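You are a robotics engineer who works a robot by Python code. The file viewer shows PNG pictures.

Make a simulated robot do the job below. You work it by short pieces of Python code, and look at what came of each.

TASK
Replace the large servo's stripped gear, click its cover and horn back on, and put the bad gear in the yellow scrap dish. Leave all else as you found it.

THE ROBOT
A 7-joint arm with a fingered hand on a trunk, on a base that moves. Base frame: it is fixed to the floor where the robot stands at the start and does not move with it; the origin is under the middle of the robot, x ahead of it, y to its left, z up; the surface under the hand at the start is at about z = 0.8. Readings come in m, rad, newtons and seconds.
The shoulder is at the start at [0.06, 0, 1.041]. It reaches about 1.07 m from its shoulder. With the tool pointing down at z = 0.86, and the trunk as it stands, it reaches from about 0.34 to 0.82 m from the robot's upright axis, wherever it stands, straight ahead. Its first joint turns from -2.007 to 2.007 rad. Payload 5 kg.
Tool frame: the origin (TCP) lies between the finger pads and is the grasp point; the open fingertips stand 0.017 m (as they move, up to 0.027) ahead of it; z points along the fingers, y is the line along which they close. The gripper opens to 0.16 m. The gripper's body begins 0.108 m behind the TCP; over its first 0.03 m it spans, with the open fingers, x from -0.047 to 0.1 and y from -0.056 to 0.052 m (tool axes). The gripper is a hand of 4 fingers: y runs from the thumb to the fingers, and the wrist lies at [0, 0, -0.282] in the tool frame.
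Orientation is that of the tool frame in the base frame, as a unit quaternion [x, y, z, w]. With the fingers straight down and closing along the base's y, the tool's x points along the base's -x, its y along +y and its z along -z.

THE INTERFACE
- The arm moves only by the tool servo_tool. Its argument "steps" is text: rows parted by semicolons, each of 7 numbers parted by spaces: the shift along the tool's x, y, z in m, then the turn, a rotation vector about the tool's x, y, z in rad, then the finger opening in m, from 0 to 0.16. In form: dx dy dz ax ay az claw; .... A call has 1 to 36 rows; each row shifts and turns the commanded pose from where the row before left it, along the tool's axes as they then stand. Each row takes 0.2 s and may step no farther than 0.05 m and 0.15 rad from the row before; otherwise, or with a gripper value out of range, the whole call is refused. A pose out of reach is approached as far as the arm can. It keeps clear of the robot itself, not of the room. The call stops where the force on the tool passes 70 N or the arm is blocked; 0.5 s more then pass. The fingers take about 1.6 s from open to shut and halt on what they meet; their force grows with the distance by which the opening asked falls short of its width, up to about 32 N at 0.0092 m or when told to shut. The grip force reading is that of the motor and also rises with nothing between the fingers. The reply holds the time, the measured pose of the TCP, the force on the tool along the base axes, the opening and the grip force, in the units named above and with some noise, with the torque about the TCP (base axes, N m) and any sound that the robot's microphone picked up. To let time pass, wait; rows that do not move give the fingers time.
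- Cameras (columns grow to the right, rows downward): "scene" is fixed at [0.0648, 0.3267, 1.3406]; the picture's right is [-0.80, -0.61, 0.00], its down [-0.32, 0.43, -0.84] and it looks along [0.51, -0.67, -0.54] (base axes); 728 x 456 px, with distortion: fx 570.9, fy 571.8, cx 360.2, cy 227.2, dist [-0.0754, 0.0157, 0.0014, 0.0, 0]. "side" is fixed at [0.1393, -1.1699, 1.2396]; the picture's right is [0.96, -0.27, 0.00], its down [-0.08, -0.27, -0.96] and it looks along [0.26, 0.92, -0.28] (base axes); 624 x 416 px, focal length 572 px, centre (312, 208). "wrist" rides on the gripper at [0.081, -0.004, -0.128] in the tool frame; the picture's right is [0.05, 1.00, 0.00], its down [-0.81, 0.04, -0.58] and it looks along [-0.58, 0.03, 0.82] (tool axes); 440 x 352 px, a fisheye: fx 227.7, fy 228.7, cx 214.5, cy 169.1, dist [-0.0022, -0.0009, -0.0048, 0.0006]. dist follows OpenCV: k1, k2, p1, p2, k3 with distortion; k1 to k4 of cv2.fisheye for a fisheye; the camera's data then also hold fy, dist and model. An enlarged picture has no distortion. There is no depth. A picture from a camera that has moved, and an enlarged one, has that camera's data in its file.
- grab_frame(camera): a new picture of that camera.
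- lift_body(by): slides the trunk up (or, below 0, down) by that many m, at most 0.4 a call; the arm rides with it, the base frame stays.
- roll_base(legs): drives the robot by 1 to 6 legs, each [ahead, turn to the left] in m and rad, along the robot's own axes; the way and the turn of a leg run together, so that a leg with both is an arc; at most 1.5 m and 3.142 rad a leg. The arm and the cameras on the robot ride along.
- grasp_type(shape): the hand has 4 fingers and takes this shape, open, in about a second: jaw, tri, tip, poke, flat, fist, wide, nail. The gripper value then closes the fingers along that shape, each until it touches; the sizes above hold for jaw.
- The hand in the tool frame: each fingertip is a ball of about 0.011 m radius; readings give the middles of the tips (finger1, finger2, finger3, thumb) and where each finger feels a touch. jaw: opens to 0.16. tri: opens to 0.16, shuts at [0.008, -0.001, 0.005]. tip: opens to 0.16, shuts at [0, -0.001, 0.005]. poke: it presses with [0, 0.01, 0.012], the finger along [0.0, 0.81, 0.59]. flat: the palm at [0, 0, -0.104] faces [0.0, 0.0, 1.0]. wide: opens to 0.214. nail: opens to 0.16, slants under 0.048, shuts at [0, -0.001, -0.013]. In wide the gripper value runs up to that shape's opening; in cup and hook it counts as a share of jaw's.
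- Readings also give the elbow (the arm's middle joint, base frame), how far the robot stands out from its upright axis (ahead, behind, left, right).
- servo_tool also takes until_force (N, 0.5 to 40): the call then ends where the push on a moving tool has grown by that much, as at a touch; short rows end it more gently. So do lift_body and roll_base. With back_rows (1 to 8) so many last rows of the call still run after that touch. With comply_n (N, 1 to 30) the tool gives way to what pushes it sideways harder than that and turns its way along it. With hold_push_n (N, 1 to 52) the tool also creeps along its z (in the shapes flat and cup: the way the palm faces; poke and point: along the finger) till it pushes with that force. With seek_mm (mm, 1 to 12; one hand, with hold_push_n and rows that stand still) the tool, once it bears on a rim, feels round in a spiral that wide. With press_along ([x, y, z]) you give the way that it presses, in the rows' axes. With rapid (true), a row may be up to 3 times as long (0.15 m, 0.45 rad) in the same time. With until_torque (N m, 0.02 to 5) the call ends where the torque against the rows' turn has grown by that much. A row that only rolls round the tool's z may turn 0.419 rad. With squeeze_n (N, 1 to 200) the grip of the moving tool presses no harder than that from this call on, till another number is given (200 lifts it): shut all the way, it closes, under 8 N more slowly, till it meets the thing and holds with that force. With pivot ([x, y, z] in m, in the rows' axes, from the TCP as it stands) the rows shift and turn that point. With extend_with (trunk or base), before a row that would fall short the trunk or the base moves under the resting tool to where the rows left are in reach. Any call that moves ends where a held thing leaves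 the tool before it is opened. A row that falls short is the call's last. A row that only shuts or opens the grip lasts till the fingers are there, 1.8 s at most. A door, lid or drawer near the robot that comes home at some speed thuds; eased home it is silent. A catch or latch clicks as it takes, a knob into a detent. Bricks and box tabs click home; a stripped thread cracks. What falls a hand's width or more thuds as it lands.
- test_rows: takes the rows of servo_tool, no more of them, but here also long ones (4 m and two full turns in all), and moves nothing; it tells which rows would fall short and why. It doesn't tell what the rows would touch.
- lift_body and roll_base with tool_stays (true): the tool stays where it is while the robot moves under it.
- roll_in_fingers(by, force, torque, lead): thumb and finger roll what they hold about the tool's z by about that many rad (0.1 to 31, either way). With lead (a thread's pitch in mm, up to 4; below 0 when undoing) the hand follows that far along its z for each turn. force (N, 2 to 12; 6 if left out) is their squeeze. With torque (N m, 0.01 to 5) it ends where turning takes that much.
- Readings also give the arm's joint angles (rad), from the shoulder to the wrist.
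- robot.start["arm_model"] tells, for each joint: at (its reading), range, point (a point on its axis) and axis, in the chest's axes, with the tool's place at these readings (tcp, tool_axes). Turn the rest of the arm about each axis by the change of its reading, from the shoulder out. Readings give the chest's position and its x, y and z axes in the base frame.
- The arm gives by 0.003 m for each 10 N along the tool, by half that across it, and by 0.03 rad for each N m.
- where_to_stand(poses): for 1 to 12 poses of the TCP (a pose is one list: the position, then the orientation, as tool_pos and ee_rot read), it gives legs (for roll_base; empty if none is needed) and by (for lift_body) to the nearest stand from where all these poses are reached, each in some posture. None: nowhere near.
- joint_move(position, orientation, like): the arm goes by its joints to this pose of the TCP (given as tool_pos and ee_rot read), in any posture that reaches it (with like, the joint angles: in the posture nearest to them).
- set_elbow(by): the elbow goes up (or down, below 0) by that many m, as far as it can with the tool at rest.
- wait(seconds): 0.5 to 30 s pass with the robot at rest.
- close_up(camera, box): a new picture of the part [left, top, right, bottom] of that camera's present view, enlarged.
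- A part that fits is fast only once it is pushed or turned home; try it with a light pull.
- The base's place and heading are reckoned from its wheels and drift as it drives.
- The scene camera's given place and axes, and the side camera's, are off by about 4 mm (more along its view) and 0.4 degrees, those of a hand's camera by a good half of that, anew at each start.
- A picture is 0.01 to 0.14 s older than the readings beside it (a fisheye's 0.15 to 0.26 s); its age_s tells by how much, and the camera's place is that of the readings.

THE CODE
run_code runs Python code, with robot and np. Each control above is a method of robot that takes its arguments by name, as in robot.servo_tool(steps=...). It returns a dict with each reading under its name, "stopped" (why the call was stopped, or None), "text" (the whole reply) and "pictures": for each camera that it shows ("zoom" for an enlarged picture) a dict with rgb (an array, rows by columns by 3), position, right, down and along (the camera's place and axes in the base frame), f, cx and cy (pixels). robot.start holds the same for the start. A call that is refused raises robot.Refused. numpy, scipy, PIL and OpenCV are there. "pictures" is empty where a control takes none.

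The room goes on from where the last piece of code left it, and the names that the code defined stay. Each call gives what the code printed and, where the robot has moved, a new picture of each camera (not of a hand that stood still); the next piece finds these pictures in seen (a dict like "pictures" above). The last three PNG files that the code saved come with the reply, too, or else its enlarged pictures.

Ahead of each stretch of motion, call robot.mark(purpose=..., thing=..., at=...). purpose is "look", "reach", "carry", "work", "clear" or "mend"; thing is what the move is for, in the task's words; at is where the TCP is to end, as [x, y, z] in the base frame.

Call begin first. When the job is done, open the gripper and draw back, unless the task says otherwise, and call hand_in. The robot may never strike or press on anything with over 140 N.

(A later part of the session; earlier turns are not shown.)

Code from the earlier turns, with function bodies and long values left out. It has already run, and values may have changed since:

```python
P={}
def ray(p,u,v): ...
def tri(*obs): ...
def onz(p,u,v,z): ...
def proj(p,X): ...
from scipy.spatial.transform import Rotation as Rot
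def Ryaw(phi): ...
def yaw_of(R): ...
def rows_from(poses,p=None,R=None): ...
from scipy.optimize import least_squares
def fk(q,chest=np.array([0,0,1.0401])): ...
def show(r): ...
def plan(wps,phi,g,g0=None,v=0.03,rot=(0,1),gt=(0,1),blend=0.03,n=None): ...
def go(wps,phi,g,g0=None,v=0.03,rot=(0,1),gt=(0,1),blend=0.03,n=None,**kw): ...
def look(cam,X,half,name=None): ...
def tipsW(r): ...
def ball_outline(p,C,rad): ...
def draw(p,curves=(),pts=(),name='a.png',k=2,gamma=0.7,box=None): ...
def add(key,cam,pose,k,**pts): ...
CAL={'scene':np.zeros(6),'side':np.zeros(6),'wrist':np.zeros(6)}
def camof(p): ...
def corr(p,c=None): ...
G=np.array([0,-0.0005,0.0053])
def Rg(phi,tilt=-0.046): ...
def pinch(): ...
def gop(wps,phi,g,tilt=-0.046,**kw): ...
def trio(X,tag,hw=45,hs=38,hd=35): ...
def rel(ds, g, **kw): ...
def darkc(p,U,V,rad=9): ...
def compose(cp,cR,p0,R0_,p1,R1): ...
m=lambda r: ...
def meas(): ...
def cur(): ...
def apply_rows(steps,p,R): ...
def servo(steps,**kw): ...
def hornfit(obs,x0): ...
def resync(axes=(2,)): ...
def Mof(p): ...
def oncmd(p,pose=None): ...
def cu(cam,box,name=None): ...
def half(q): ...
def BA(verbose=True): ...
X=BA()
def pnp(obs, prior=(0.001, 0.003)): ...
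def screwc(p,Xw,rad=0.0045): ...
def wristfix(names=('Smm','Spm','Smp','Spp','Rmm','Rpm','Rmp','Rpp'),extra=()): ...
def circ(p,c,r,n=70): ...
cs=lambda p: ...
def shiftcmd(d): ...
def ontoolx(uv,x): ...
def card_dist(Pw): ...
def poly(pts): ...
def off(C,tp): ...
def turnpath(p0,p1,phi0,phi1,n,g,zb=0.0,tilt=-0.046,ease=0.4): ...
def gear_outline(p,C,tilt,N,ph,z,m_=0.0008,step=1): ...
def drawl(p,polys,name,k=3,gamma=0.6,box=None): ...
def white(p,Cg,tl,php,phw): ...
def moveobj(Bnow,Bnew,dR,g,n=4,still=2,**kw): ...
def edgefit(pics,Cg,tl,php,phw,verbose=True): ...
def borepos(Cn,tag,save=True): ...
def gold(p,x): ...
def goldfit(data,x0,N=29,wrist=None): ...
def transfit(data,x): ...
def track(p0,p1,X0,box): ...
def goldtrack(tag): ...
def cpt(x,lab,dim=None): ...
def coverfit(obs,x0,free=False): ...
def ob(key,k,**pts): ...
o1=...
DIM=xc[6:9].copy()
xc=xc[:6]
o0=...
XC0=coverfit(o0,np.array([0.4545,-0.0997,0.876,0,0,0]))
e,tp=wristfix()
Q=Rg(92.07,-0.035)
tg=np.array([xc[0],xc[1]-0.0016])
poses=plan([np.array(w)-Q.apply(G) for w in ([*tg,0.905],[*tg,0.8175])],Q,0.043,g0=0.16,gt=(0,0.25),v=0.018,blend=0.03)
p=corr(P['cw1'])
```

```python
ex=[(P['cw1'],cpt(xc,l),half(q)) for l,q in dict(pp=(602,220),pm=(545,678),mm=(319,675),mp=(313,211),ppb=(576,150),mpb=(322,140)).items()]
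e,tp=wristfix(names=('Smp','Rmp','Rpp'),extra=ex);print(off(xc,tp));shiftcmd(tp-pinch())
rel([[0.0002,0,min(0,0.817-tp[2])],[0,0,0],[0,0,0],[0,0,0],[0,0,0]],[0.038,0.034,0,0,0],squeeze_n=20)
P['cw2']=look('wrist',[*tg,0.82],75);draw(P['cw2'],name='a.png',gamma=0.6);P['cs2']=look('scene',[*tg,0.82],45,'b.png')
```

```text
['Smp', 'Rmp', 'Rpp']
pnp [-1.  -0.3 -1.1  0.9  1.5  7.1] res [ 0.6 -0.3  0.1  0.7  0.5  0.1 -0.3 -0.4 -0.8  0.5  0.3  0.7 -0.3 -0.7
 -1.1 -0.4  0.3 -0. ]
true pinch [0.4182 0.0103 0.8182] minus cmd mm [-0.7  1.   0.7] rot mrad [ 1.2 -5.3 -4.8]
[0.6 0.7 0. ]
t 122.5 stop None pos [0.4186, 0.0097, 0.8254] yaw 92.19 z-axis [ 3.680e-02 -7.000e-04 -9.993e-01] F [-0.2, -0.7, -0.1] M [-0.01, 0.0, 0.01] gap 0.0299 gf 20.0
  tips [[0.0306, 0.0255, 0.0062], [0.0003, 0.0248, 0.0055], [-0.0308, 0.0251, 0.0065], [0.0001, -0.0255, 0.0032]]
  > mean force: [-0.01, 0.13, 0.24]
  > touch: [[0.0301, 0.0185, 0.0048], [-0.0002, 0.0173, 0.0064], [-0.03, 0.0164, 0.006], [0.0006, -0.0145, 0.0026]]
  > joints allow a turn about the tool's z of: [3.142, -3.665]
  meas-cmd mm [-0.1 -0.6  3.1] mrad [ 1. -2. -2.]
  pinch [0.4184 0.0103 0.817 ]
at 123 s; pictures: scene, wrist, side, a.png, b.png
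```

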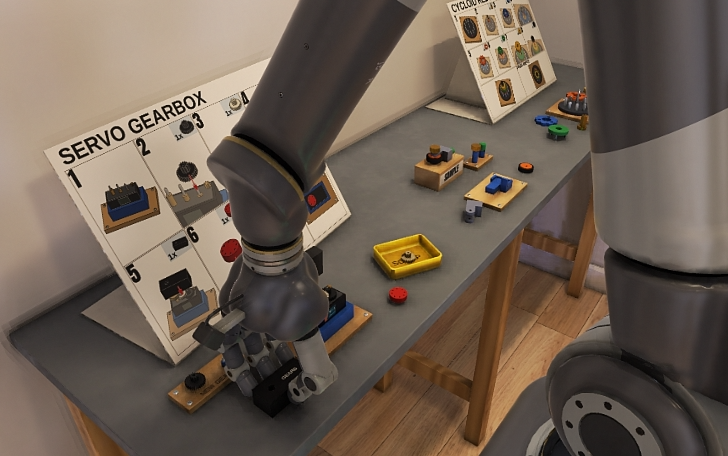

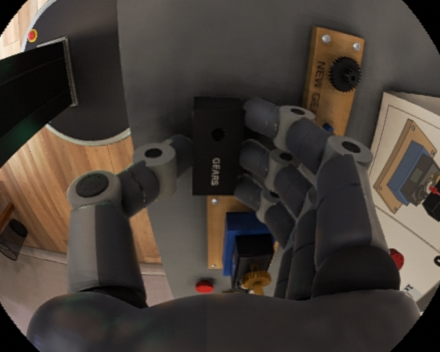

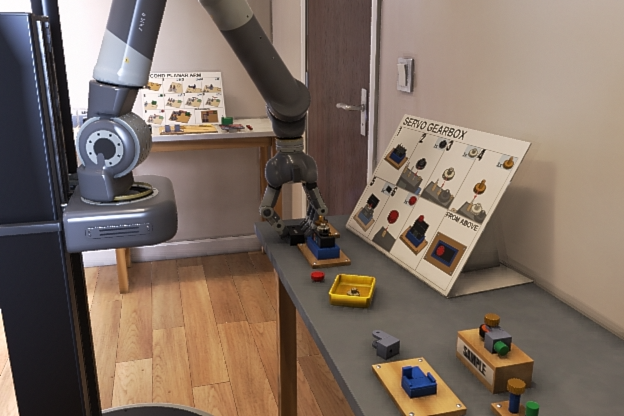

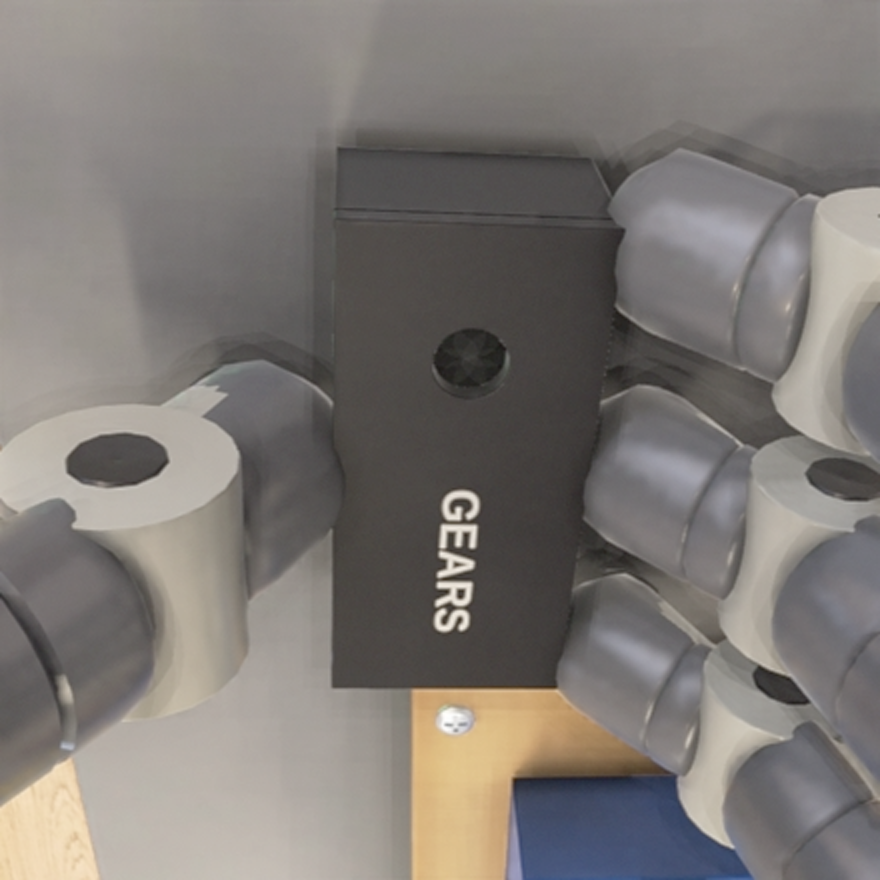

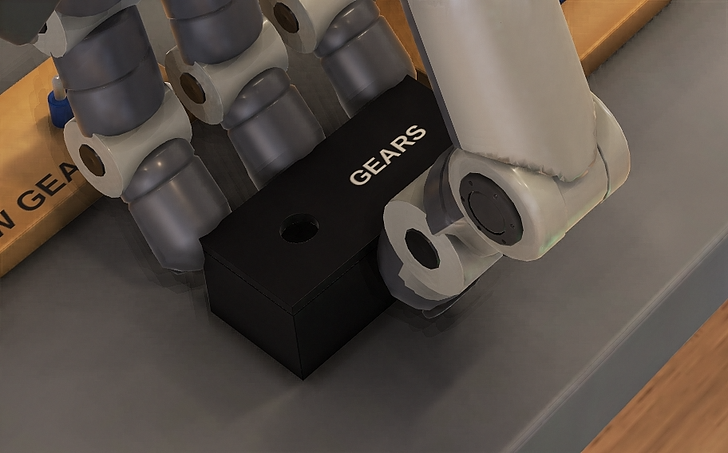

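```python
Q=Rg(90,-0.035);tg=np.array([0.4526,-0.0995]);p0=pinch()
robot.mark(purpose='carry',thing='servo cover',at=[*tg,0.873])
poses=plan([np.array(w)-Q.apply(G) for w in ([p0[0],p0[1],0.918],[*tg,0.918],[*tg,0.8935])],Q,0,v=0.024,rot=(0.2,0.7),blend=0.018)
servo(rows_from(poses+[poses[-1]]*2))
P['cs3']=look('scene',[0.4545,-0.0997,0.882],38);P['cd3']=look('side',[0.4545,-0.0997,0.88],22);P['cw3']=look('wrist',pinch(),75)
draw(P['cw3'],name='a.png',gamma=0.5);draw(P['cs3'],name='b.png',gamma=0.45);draw(P['cd3'],name='c.png',gamma=0.5)
```

```text
t 125.6 stop None pos [0.4525, -0.0978, 0.9012] yaw 89.84 z-axis [ 0.041  -0.0014 -0.9992] F [0.2, 0.9, 0.1] M [-0.02, -0.02, 0.0] gap 0.0299 gf 19.6
  tips [[0.0306, 0.0255, 0.0062], [0.0003, 0.0248, 0.0055], [-0.0308, 0.0251, 0.0065], [0.0001, -0.0255, 0.0032]]
  > mean force: [0.17, 0.37, -0.63]
  > touch: [[0.0294, 0.0167, 0.0054], [0.0, 0.0169, 0.0059], [-0.0299, 0.0167, 0.0062], [-0.0002, -0.0155, 0.0031]]
  > joints allow a turn about the tool's z of: [3.491, -2.618]
  meas-cmd mm [-0.4  1.7  2.4] mrad [-1. -6.  3.]
at 126 s; pictures: scene, wrist, side, a.png, b.png, c.png
```

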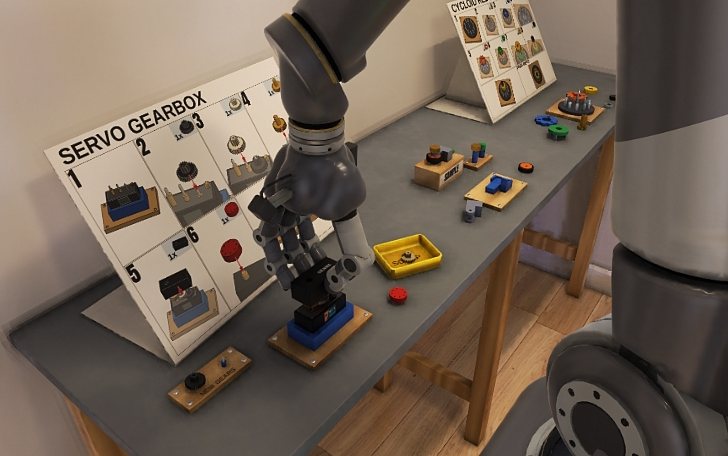

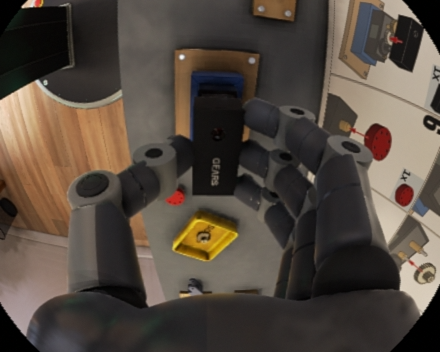

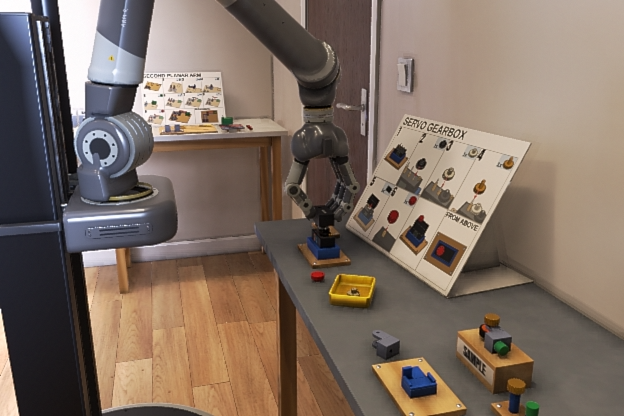

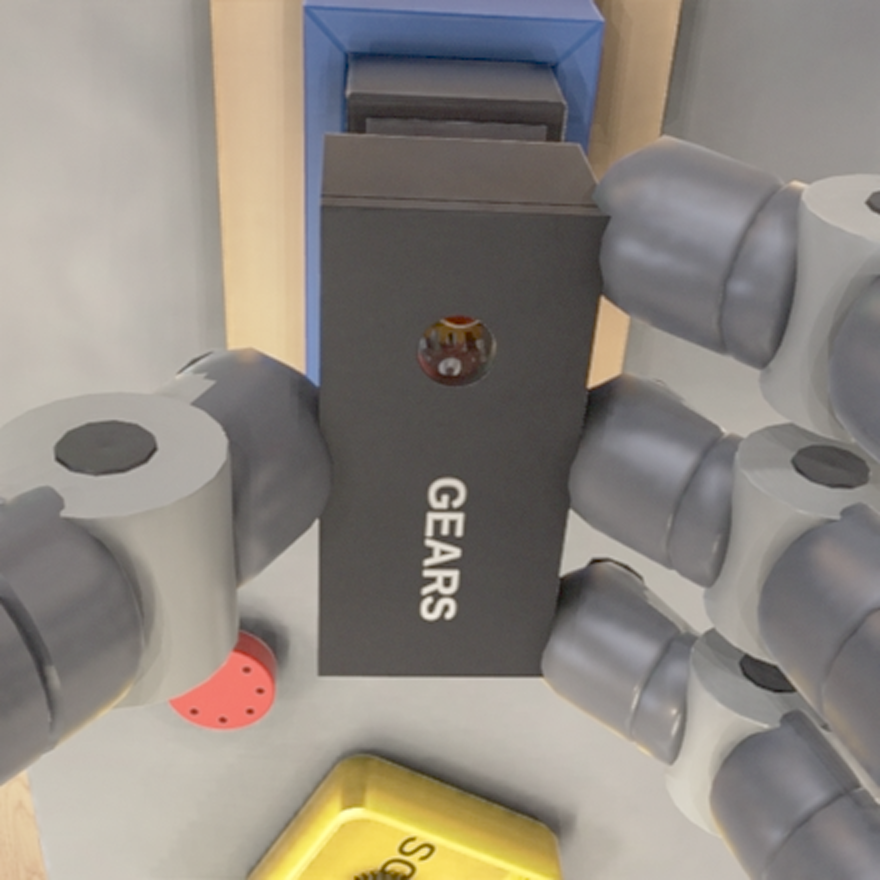

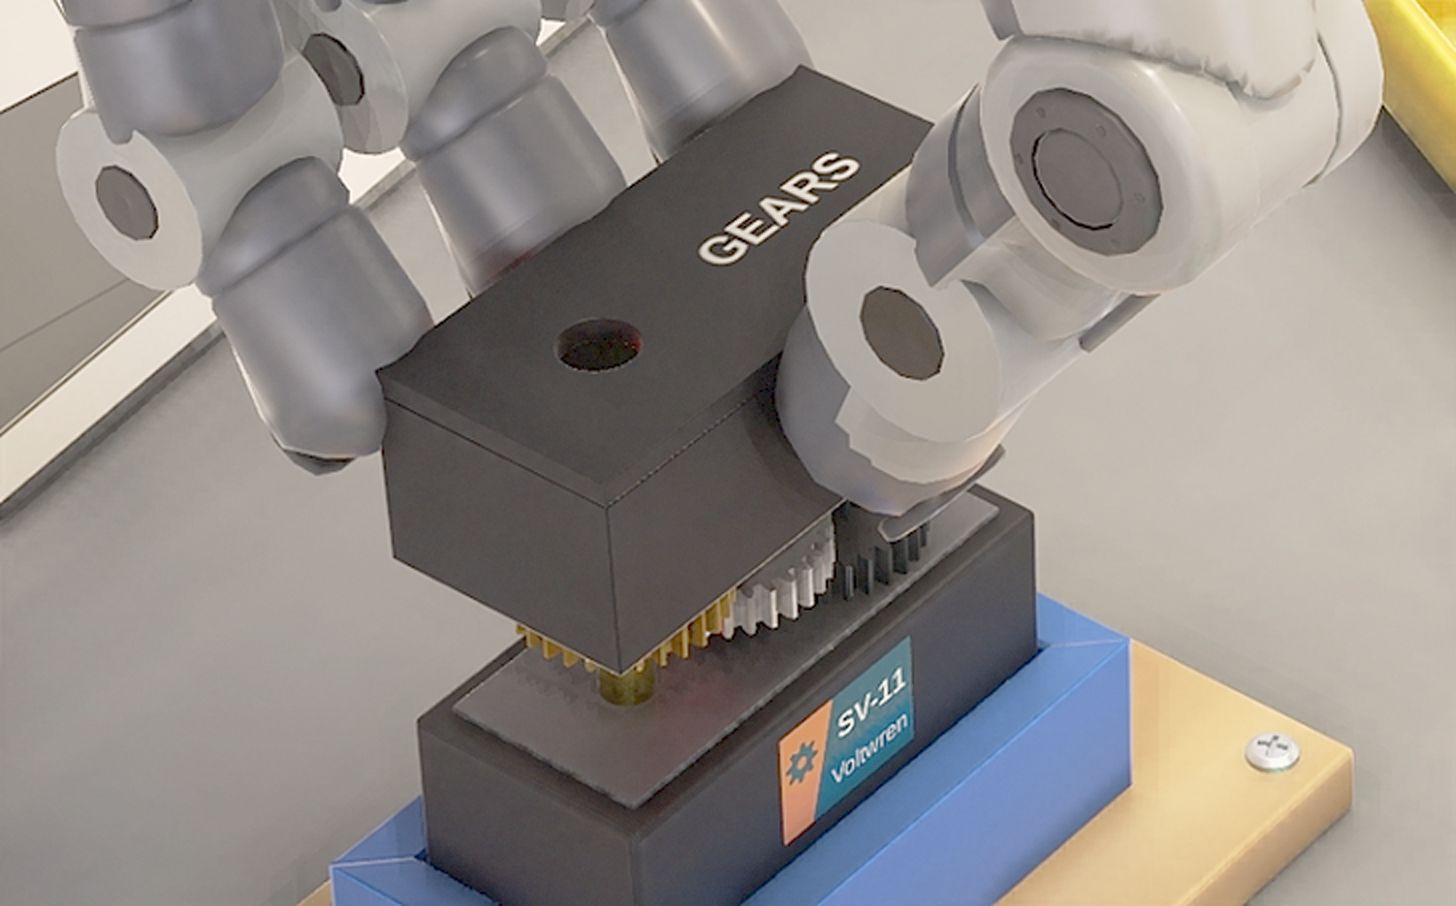

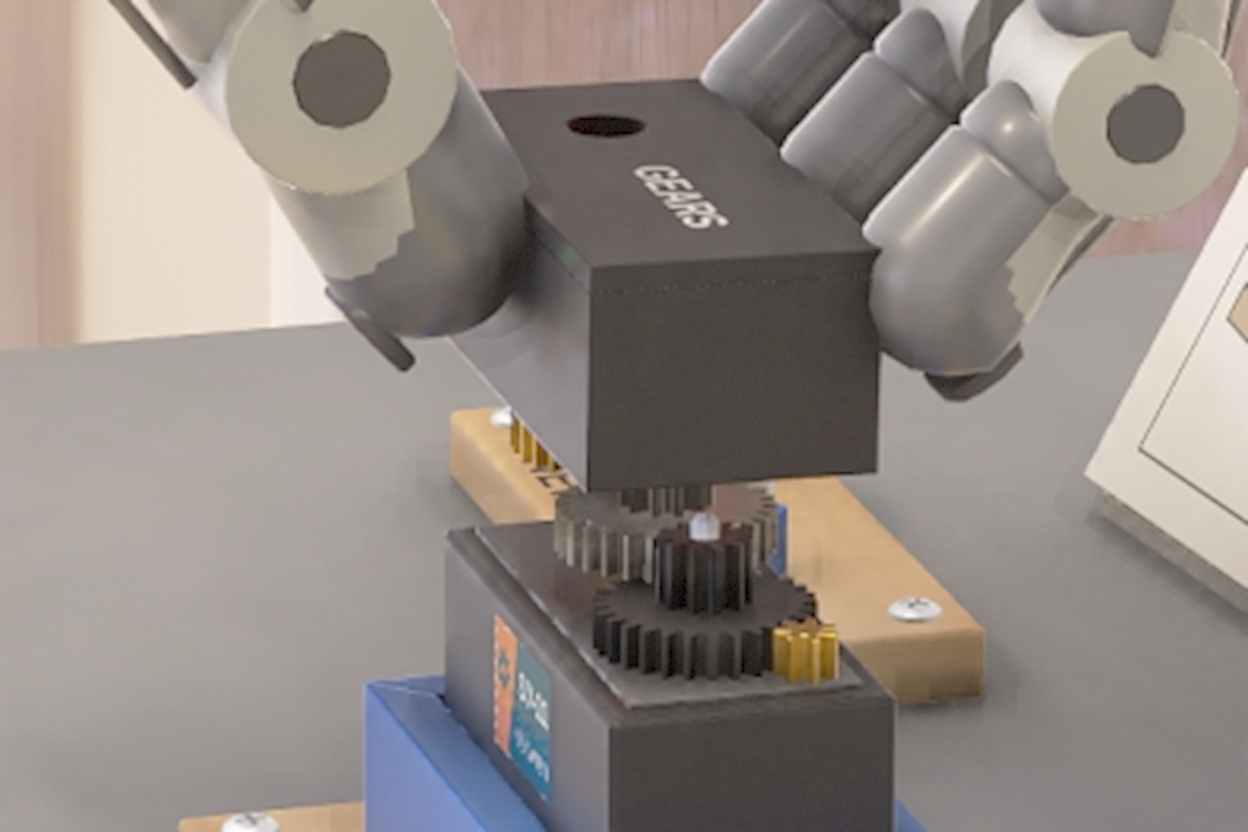

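```python
import inspect
print(XC0, DIM)
print(cur(), meas())
```

```text
[ 4.54396022e-01 -9.96784722e-02  8.75838955e-01  2.11065542e-03
  1.50266915e-03 -7.23664044e-04] [0.01602154 0.03410016 0.02486095]
(array([ 0.45291174, -0.0994994 ,  0.89882463]), Rotation.from_matrix(array([[-5.19899506e-06,  9.99387882e-01,  3.49837182e-02],
                            [ 1.00000000e+00,  5.45110311e-06, -7.11106056e-06],
                            [-7.29740760e-06,  3.49837181e-02, -9.99387882e-01]]))) (array([ 0.4525, -0.0978,  0.9012]), Rotation.from_matrix(array([[-0.00279866,  0.9991551 ,  0.04100304],
                            [ 0.999995  ,  0.00285665, -0.00135584],
                            [-0.00147182,  0.04099904, -0.9991581 ]])))
at 126 s; pictures: none, as the robot has not moved
```

```python
obs=ob('cs3',2,pp=(381,372),pm=(804,65),mp=(604,483),ppb=(394,557),mpb=(620,675))+ob('cd3',2,mm=(592,267),pm=(879,250),mmb=(587,490),pmb=(877,471),pp=(699,79))
x0=XC0.copy();x0[2]+=0.026
xc=coverfit(obs,x0)
for p,l,uv in obs: print(l,(proj(p,cpt(xc,l))-uv).round(1))
def edges(x):
    E=[('pp','pm'),('pm','mm'),('mm','mp'),('mp','pp'),('ppb','pmb'),('pmb','mmb'),('mmb','mpb'),('mpb','ppb'),('pp','ppb'),('pm','pmb'),('mm','mmb'),('mp','mpb')]
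    return [np.linspace(cpt(x,a),cpt(x,b),25) for a,b in E]
for k,n in (('cs3','a.png'),('cd3','b.png'),('cw3','c.png')):
    p=corr(P[k]);draw(p,[[proj(p,q) for q in e] for e in edges(xc)],name=n)
print(xc-XC0)
```

```text
[ 0.4531 -0.0972  0.9006 -0.0048  0.0178 -0.007 ] 1.0
pp [-2.8 -0.7]
pm [-0.6 -0.2]
mp [0.7 1.4]
ppb [0.5 0.2]
mpb [ 0.6 -0.1]
mm [-0.7 -0.1]
pm [ 1.4 -0.8]
mmb [-0.4  0.9]
pmb [-0.5  0.5]
pp [ 1.6 -0.9]
[-0.00133601  0.00245556  0.02476241 -0.00694485  0.01626278 -0.00629605]
at 126 s; pictures: a.png, b.png, c.png
```

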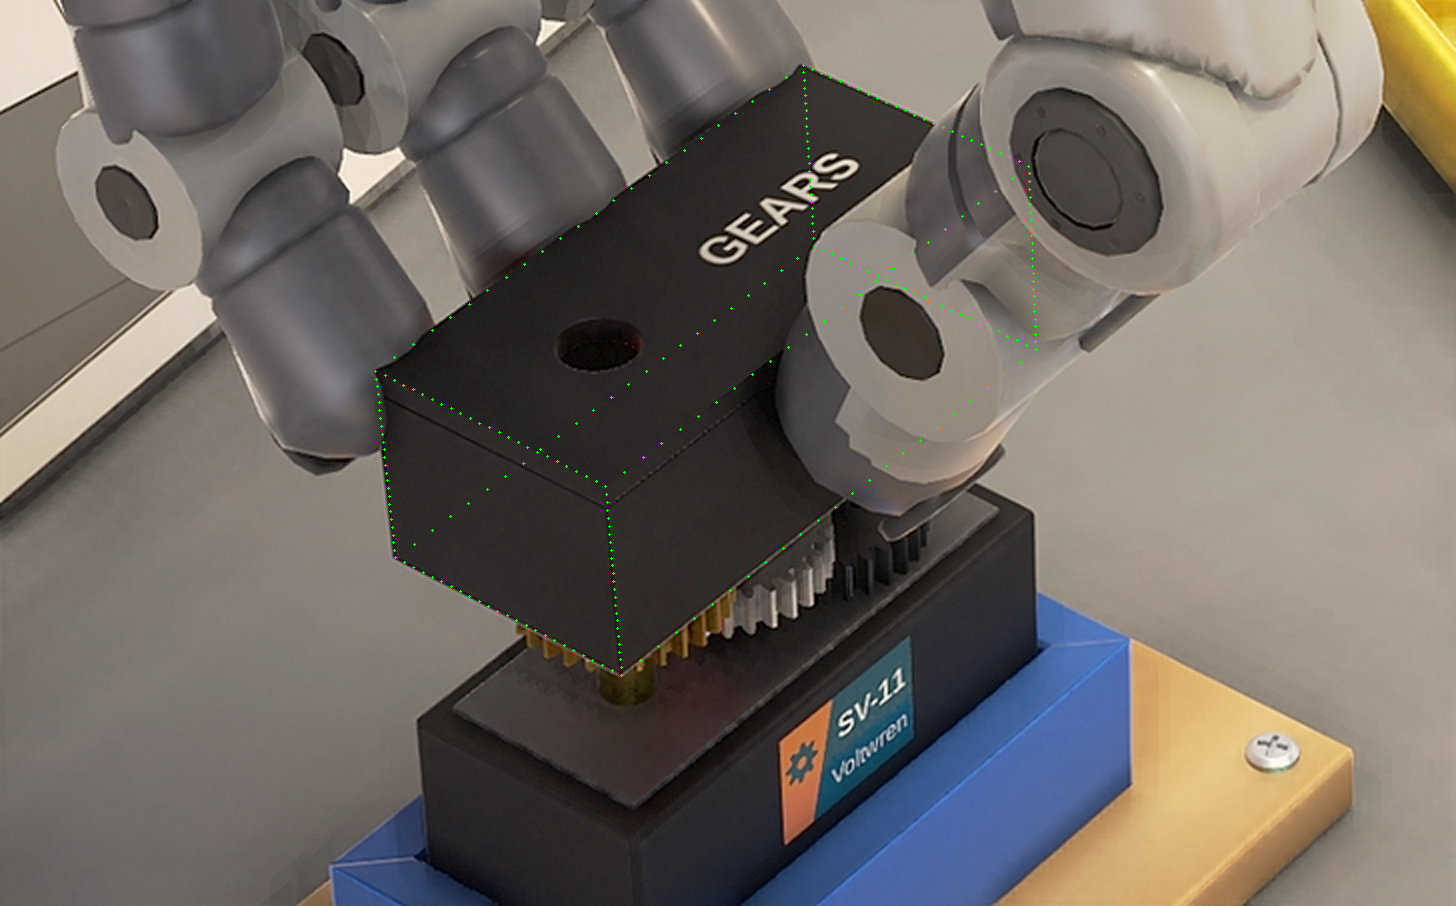

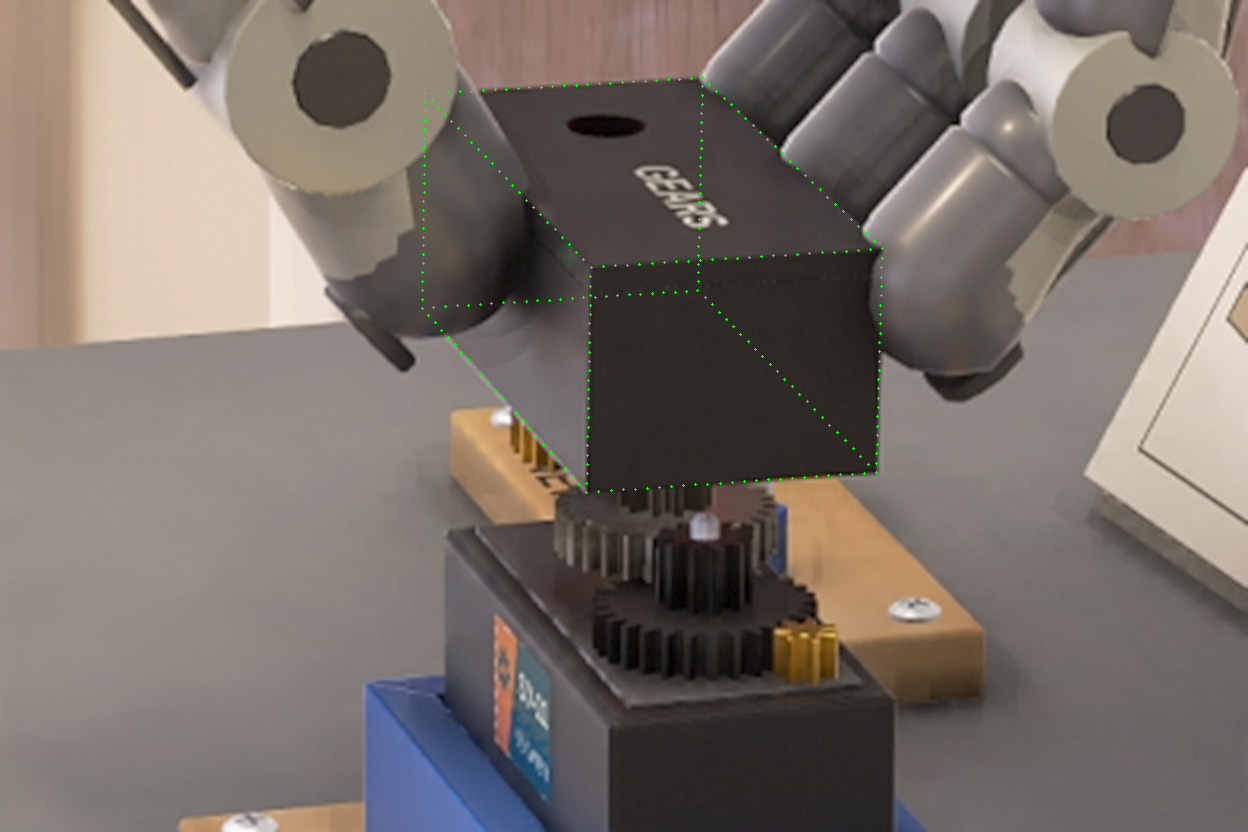

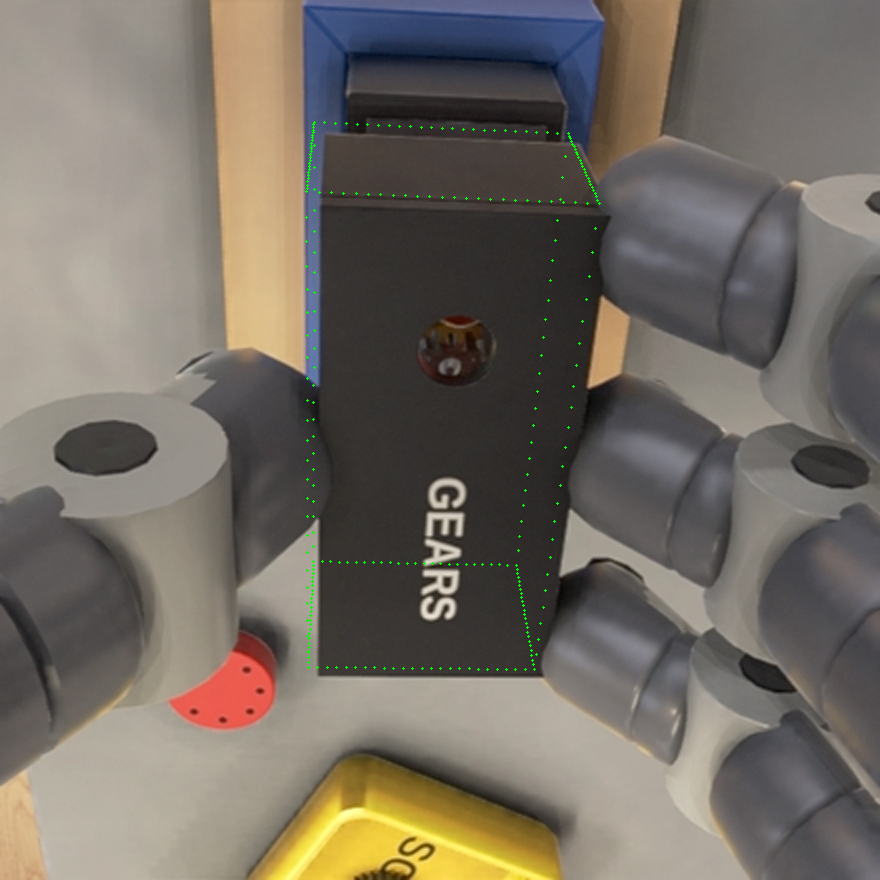

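```python
for k,n in (('cs3','a.png'),('cd3','b.png')):
    p=corr(P[k]);draw(p,[[proj(p,q) for q in e] for e in edges(XC0)[4:8]],name=n,gamma=0.5)
try:
    e,tp=wristfix()
except Exception as ex: print(ex)
print(P['cw3'].keys())
print({k:np.round(v,4) for k,v in X.items()})
```

```text
['Smp', 'Spp', 'Rpm']
pnp [-0.9 -0.4 -1.   1.3 -1.7 -1.4] res [-0.3 -0.   0.4 -0.  -0.1  0.1]
true pinch [ 0.4513 -0.0984  0.8939] minus cmd mm [-1.3  1.   0.4] rot mrad [1.1 2.3 0.1]
dict_keys(['position', 'right', 'down', 'along', 'f', 'cx', 'cy', 'age_s', 'rgb', 'tool'])
{'Bmm': array([ 0.4313, -0.1409,  0.8308]), 'Bmp': array([ 0.4314, -0.0583,  0.8304]), 'Bn': array([0.5051, 0.0732, 0.8289]), 'Bpp': array([ 0.4778, -0.0585,  0.8304]), 'Cmm': array([ 0.4385, -0.1337,  0.876 ]), 'Cmp': array([ 0.4384, -0.0656,  0.8756]), 'Cpm': array([ 0.4705, -0.1338,  0.8758]), 'Cpp': array([ 0.4704, -0.0656,  0.8761]), 'Rmm': array([0.4919, 0.0076, 0.8095]), 'Rmp': array([0.492 , 0.0942, 0.8091]), 'Rpm': array([0.5182, 0.0077, 0.8092]), 'Rpp': array([0.5182, 0.0941, 0.8091]), 'Smm': array([ 0.4213, -0.1551,  0.8098]), 'Smp': array([ 0.4214, -0.0443,  0.8094]), 'Spm': array([ 0.4874, -0.1551,  0.8098]), 'Spp': array([ 0.4879, -0.0445,  0.8093]), 'Wn': array([0.505 , 0.0289, 0.829 ]), 'h0': array([ 0.4546, -0.0729,  0.8917]), 'h1': array([ 0.4612, -0.0756,  0.8919]), 'h2': array([ 0.464 , -0.0824,  0.8918]), 'h3': array([ 0.4612, -0.0891,  0.8919]), 'h4': array([ 0.4545, -0.0919,  0.8918]), 'h5': array([ 0.4478, -0.0891,  0.8918]), 'h6': array([ 0.445 , -0.0824,  0.8917]), 'h7': array([ 0.4478, -0.0757,  0.8917]), 't0': array([ 0.4089, -0.2079,  0.8131]), 't1': array([ 0.4157, -0.2105,  0.8132]), 't2': array([ 0.4187, -0.2172,  0.8132]), 't3': array([ 0.416 , -0.224 ,  0.8132]), 't4': array([ 0.4093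, -0.227 ,  0.8132]), 't5': array([ 0.4025, -0.2243,  0.8132]), 't6': array([ 0.3996, -0.2177,  0.8132]), 't7': array([ 0.4022, -0.2108,  0.8132])}
at 126 s; pictures: a.png, b.png
```

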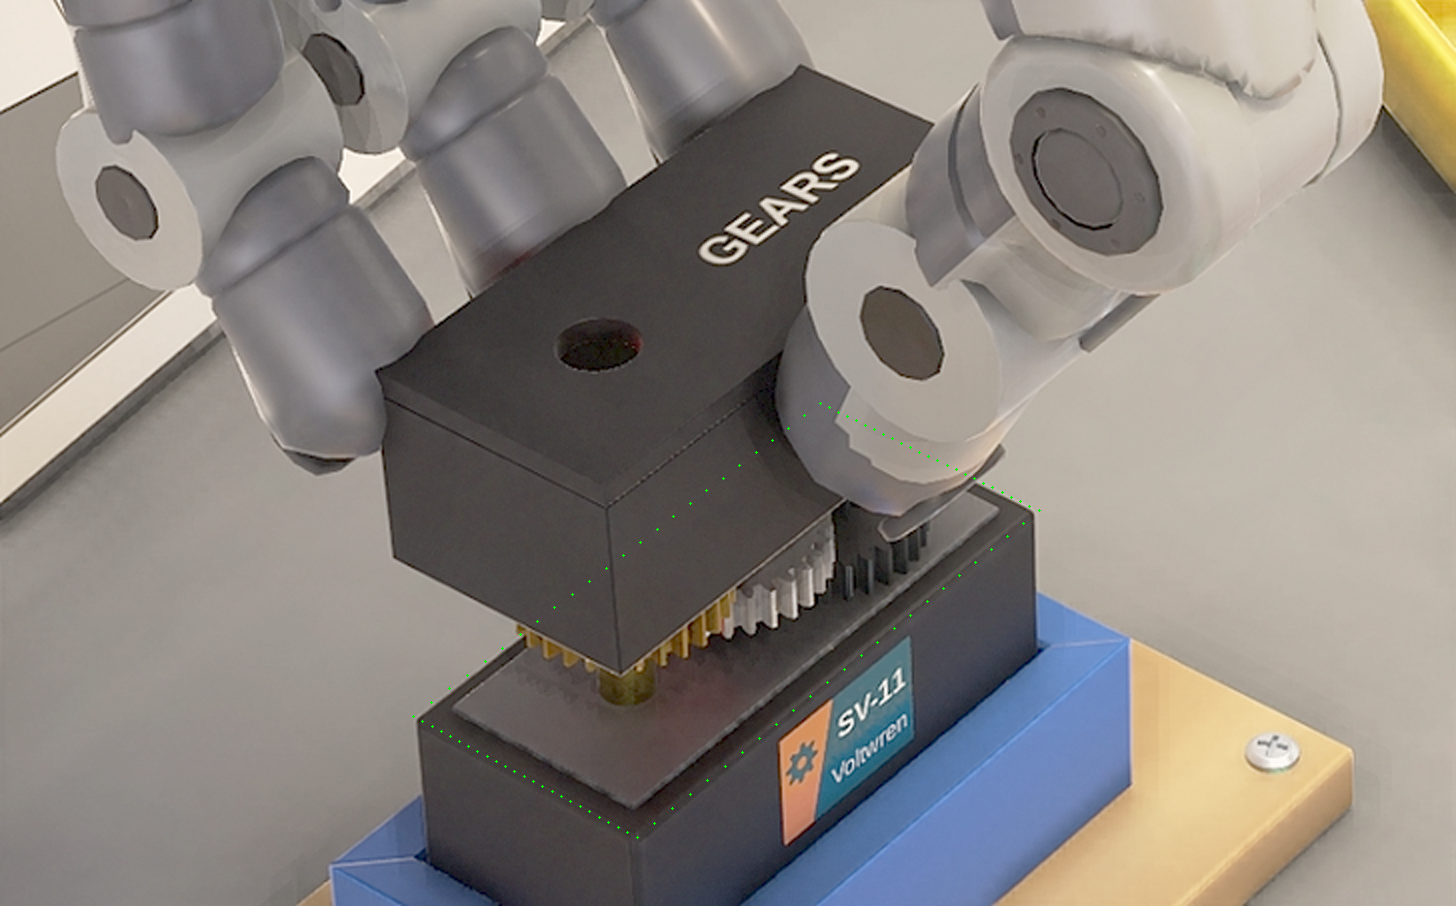

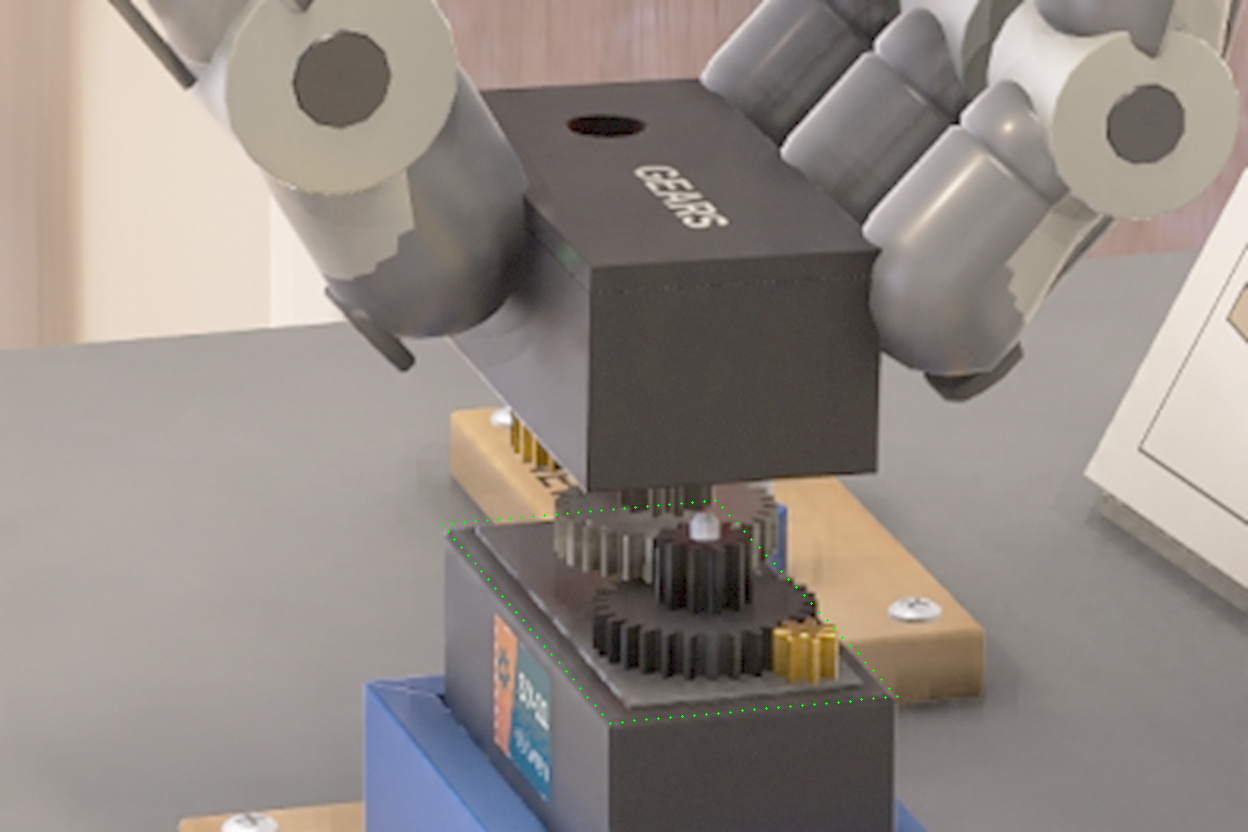

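```python
pw=corr(P['cw3'],CAL['wrist']+e)
obs=ob('cs3',2,pp=(379,372),pm=(804,65),mp=(605,485),ppb=(394,557),mpb=(621,675))+ob('cd3',2,mm=(592,267),pm=(879,250),mmb=(587,490),pmb=(877,471),pp=(701,79))+ob(pw,2,mp=(320,207),pp=(610,214),mm=(317,676),mpb=(325,133),ppb=(579,140))
xc=coverfit(obs,xc)
for p,l,uv in obs: print(l,(proj(p,cpt(xc,l))-uv).round(1))
print(xc-XC0)
xf=coverfit(obs,xc,free=True)
draw(pw,[[proj(pw,q) for q in e_] for e_ in edges(xc)+edges(XC0)[4:8]],name='c.png',gamma=0.5)
hole=tri([(corr(P['cs3']),half((598,345))),(corr(P['cd3']),half((606,126))),(pw,half((456,351)))]);print(hole)
```

```text
[ 0.4531 -0.0974  0.9006 -0.0067  0.0191 -0.0083] 1.04
pp [-1.6 -1. ]
pm [-0.2 -0.7]
mp [ 0.3 -0. ]
ppb [ 1.  -0.1]
mpb [ 0.5 -0.5]
mm [-0.3 -0.1]
pm [ 1.9 -0.6]
mmb [-0.1  0.9]
pmb [-0.2  0.8]
pp [ 1.3 -0.2]
mp [-0.4 -3.2]
pp [-0.5 -0.7]
mm [-0.  -2.2]
mpb [ 0.1 -0.9]
ppb [-1.1  1.4]
[-0.00125484  0.00227678  0.02473735 -0.00877718  0.01762444 -0.00753369]
[ 0.4531 -0.0974  0.9005 -0.0063  0.0191 -0.0079  0.016   0.0341  0.0247] 1.01
Traceback (most recent call last):
  File "code86", line 8, in <module>
    hole=tri([(corr(P['cs3']),half((598,345))),(corr(P['cd3']),half((606,126))),(pw,half((456,351)))]);print(hole)
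  File "code5", line 17, in tri
    o,d=ray(p,u,v);M=np.eye(3)-np.outer(d,d);A+=M;b+=M@o;rs.append((o,d,M))
        ~~~^^^^^^^
  File "code5", line 3, in ray
    fy=p.get('fy',p['f'])
       ^^^^^
AttributeError: 'tuple' object has no attribute 'get'
at 126 s; pictures: c.png
```

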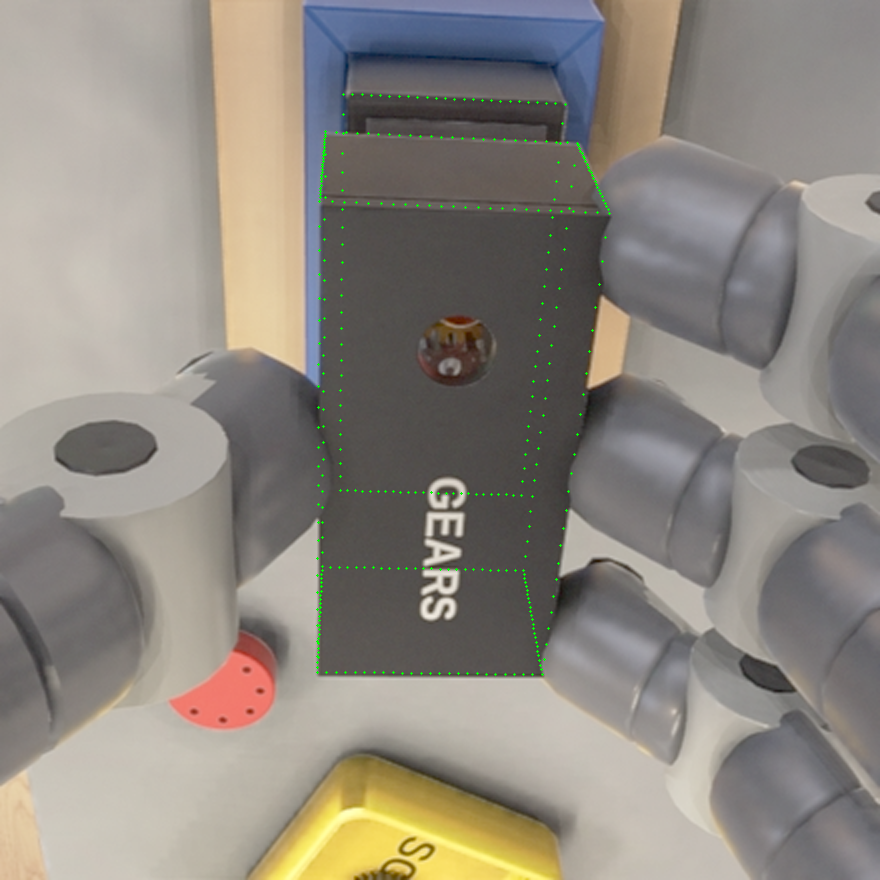

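```python
robot.mark(purpose='carry',thing='servo cover',at=[0.454,-0.1015,0.874])
dR=Rot.from_rotvec(XC0[3:]*0-xc[3:6])
# cover centre in the commanded frame
Bn=xc[:3]-(tp-pinch())
r=moveobj(Bn,Bn+np.array([0.0012,-0.0021,-0.005]),dR,0.0,n=4,still=2,squeeze_n=20)
Cc=XC0[:3]+[0,0,0.006]
P['cs4']=look('scene',Cc,38,'a.png');P['cd4']=look('side',Cc,35,'b.png');P['cw4']=look('wrist',Cc,60,'c.png')
xp=XC0.copy();xp[2]=xc[2]-0.005
e,tp=wristfix()
for k,n in (('cs4','a.png'),('cd4','b.png'),('cw4','c.png')):
    p=corr(P[k]) if k!='cw4' else corr(P[k],CAL['wrist']+e);draw(p,[[proj(p,q) for q in e_] for e_ in edges(xp)],name=n,gamma=0.5)
```

```text
t 126.9 stop None pos [0.4544, -0.1017, 0.896] yaw 89.52 z-axis [ 0.0495  0.0045 -0.9988] F [0.1, -0.3, 0.2] M [0.0, -0.02, 0.01] gap 0.0299 gf 20.2
  tips [[0.0306, 0.0255, 0.0062], [0.0003, 0.0248, 0.0055], [-0.0308, 0.0251, 0.0065], [0.0001, -0.0255, 0.0032]]
  > mean force: [0.17, -0.25, -0.56]
  > touch: [[0.0293, 0.0168, 0.0051], [0.0003, 0.0176, 0.0058], [-0.0291, 0.0165, 0.0064], [0.0001, -0.0148, 0.0028]]
  > joints allow a turn about the tool's z of: [3.491, -2.618]
  meas-cmd mm [ 0.2 -0.1  2.2] mrad [-3.  5.  0.]
  pinch [ 0.4539 -0.1016  0.8885]
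['Smp', 'Spp', 'Rpm']
pnp [-0.6  0.2 -1.1  0.6 -1.1 -1.1] res [-0.3  0.2  0.3 -0.3  0.1  0.2]
true pinch [ 0.4531 -0.1011  0.8894] minus cmd mm [-0.9  0.5  0.9] rot mrad [0.5 1.6 0.3]
at 127 s; pictures: scene, wrist, side, a.png, b.png, c.png
```

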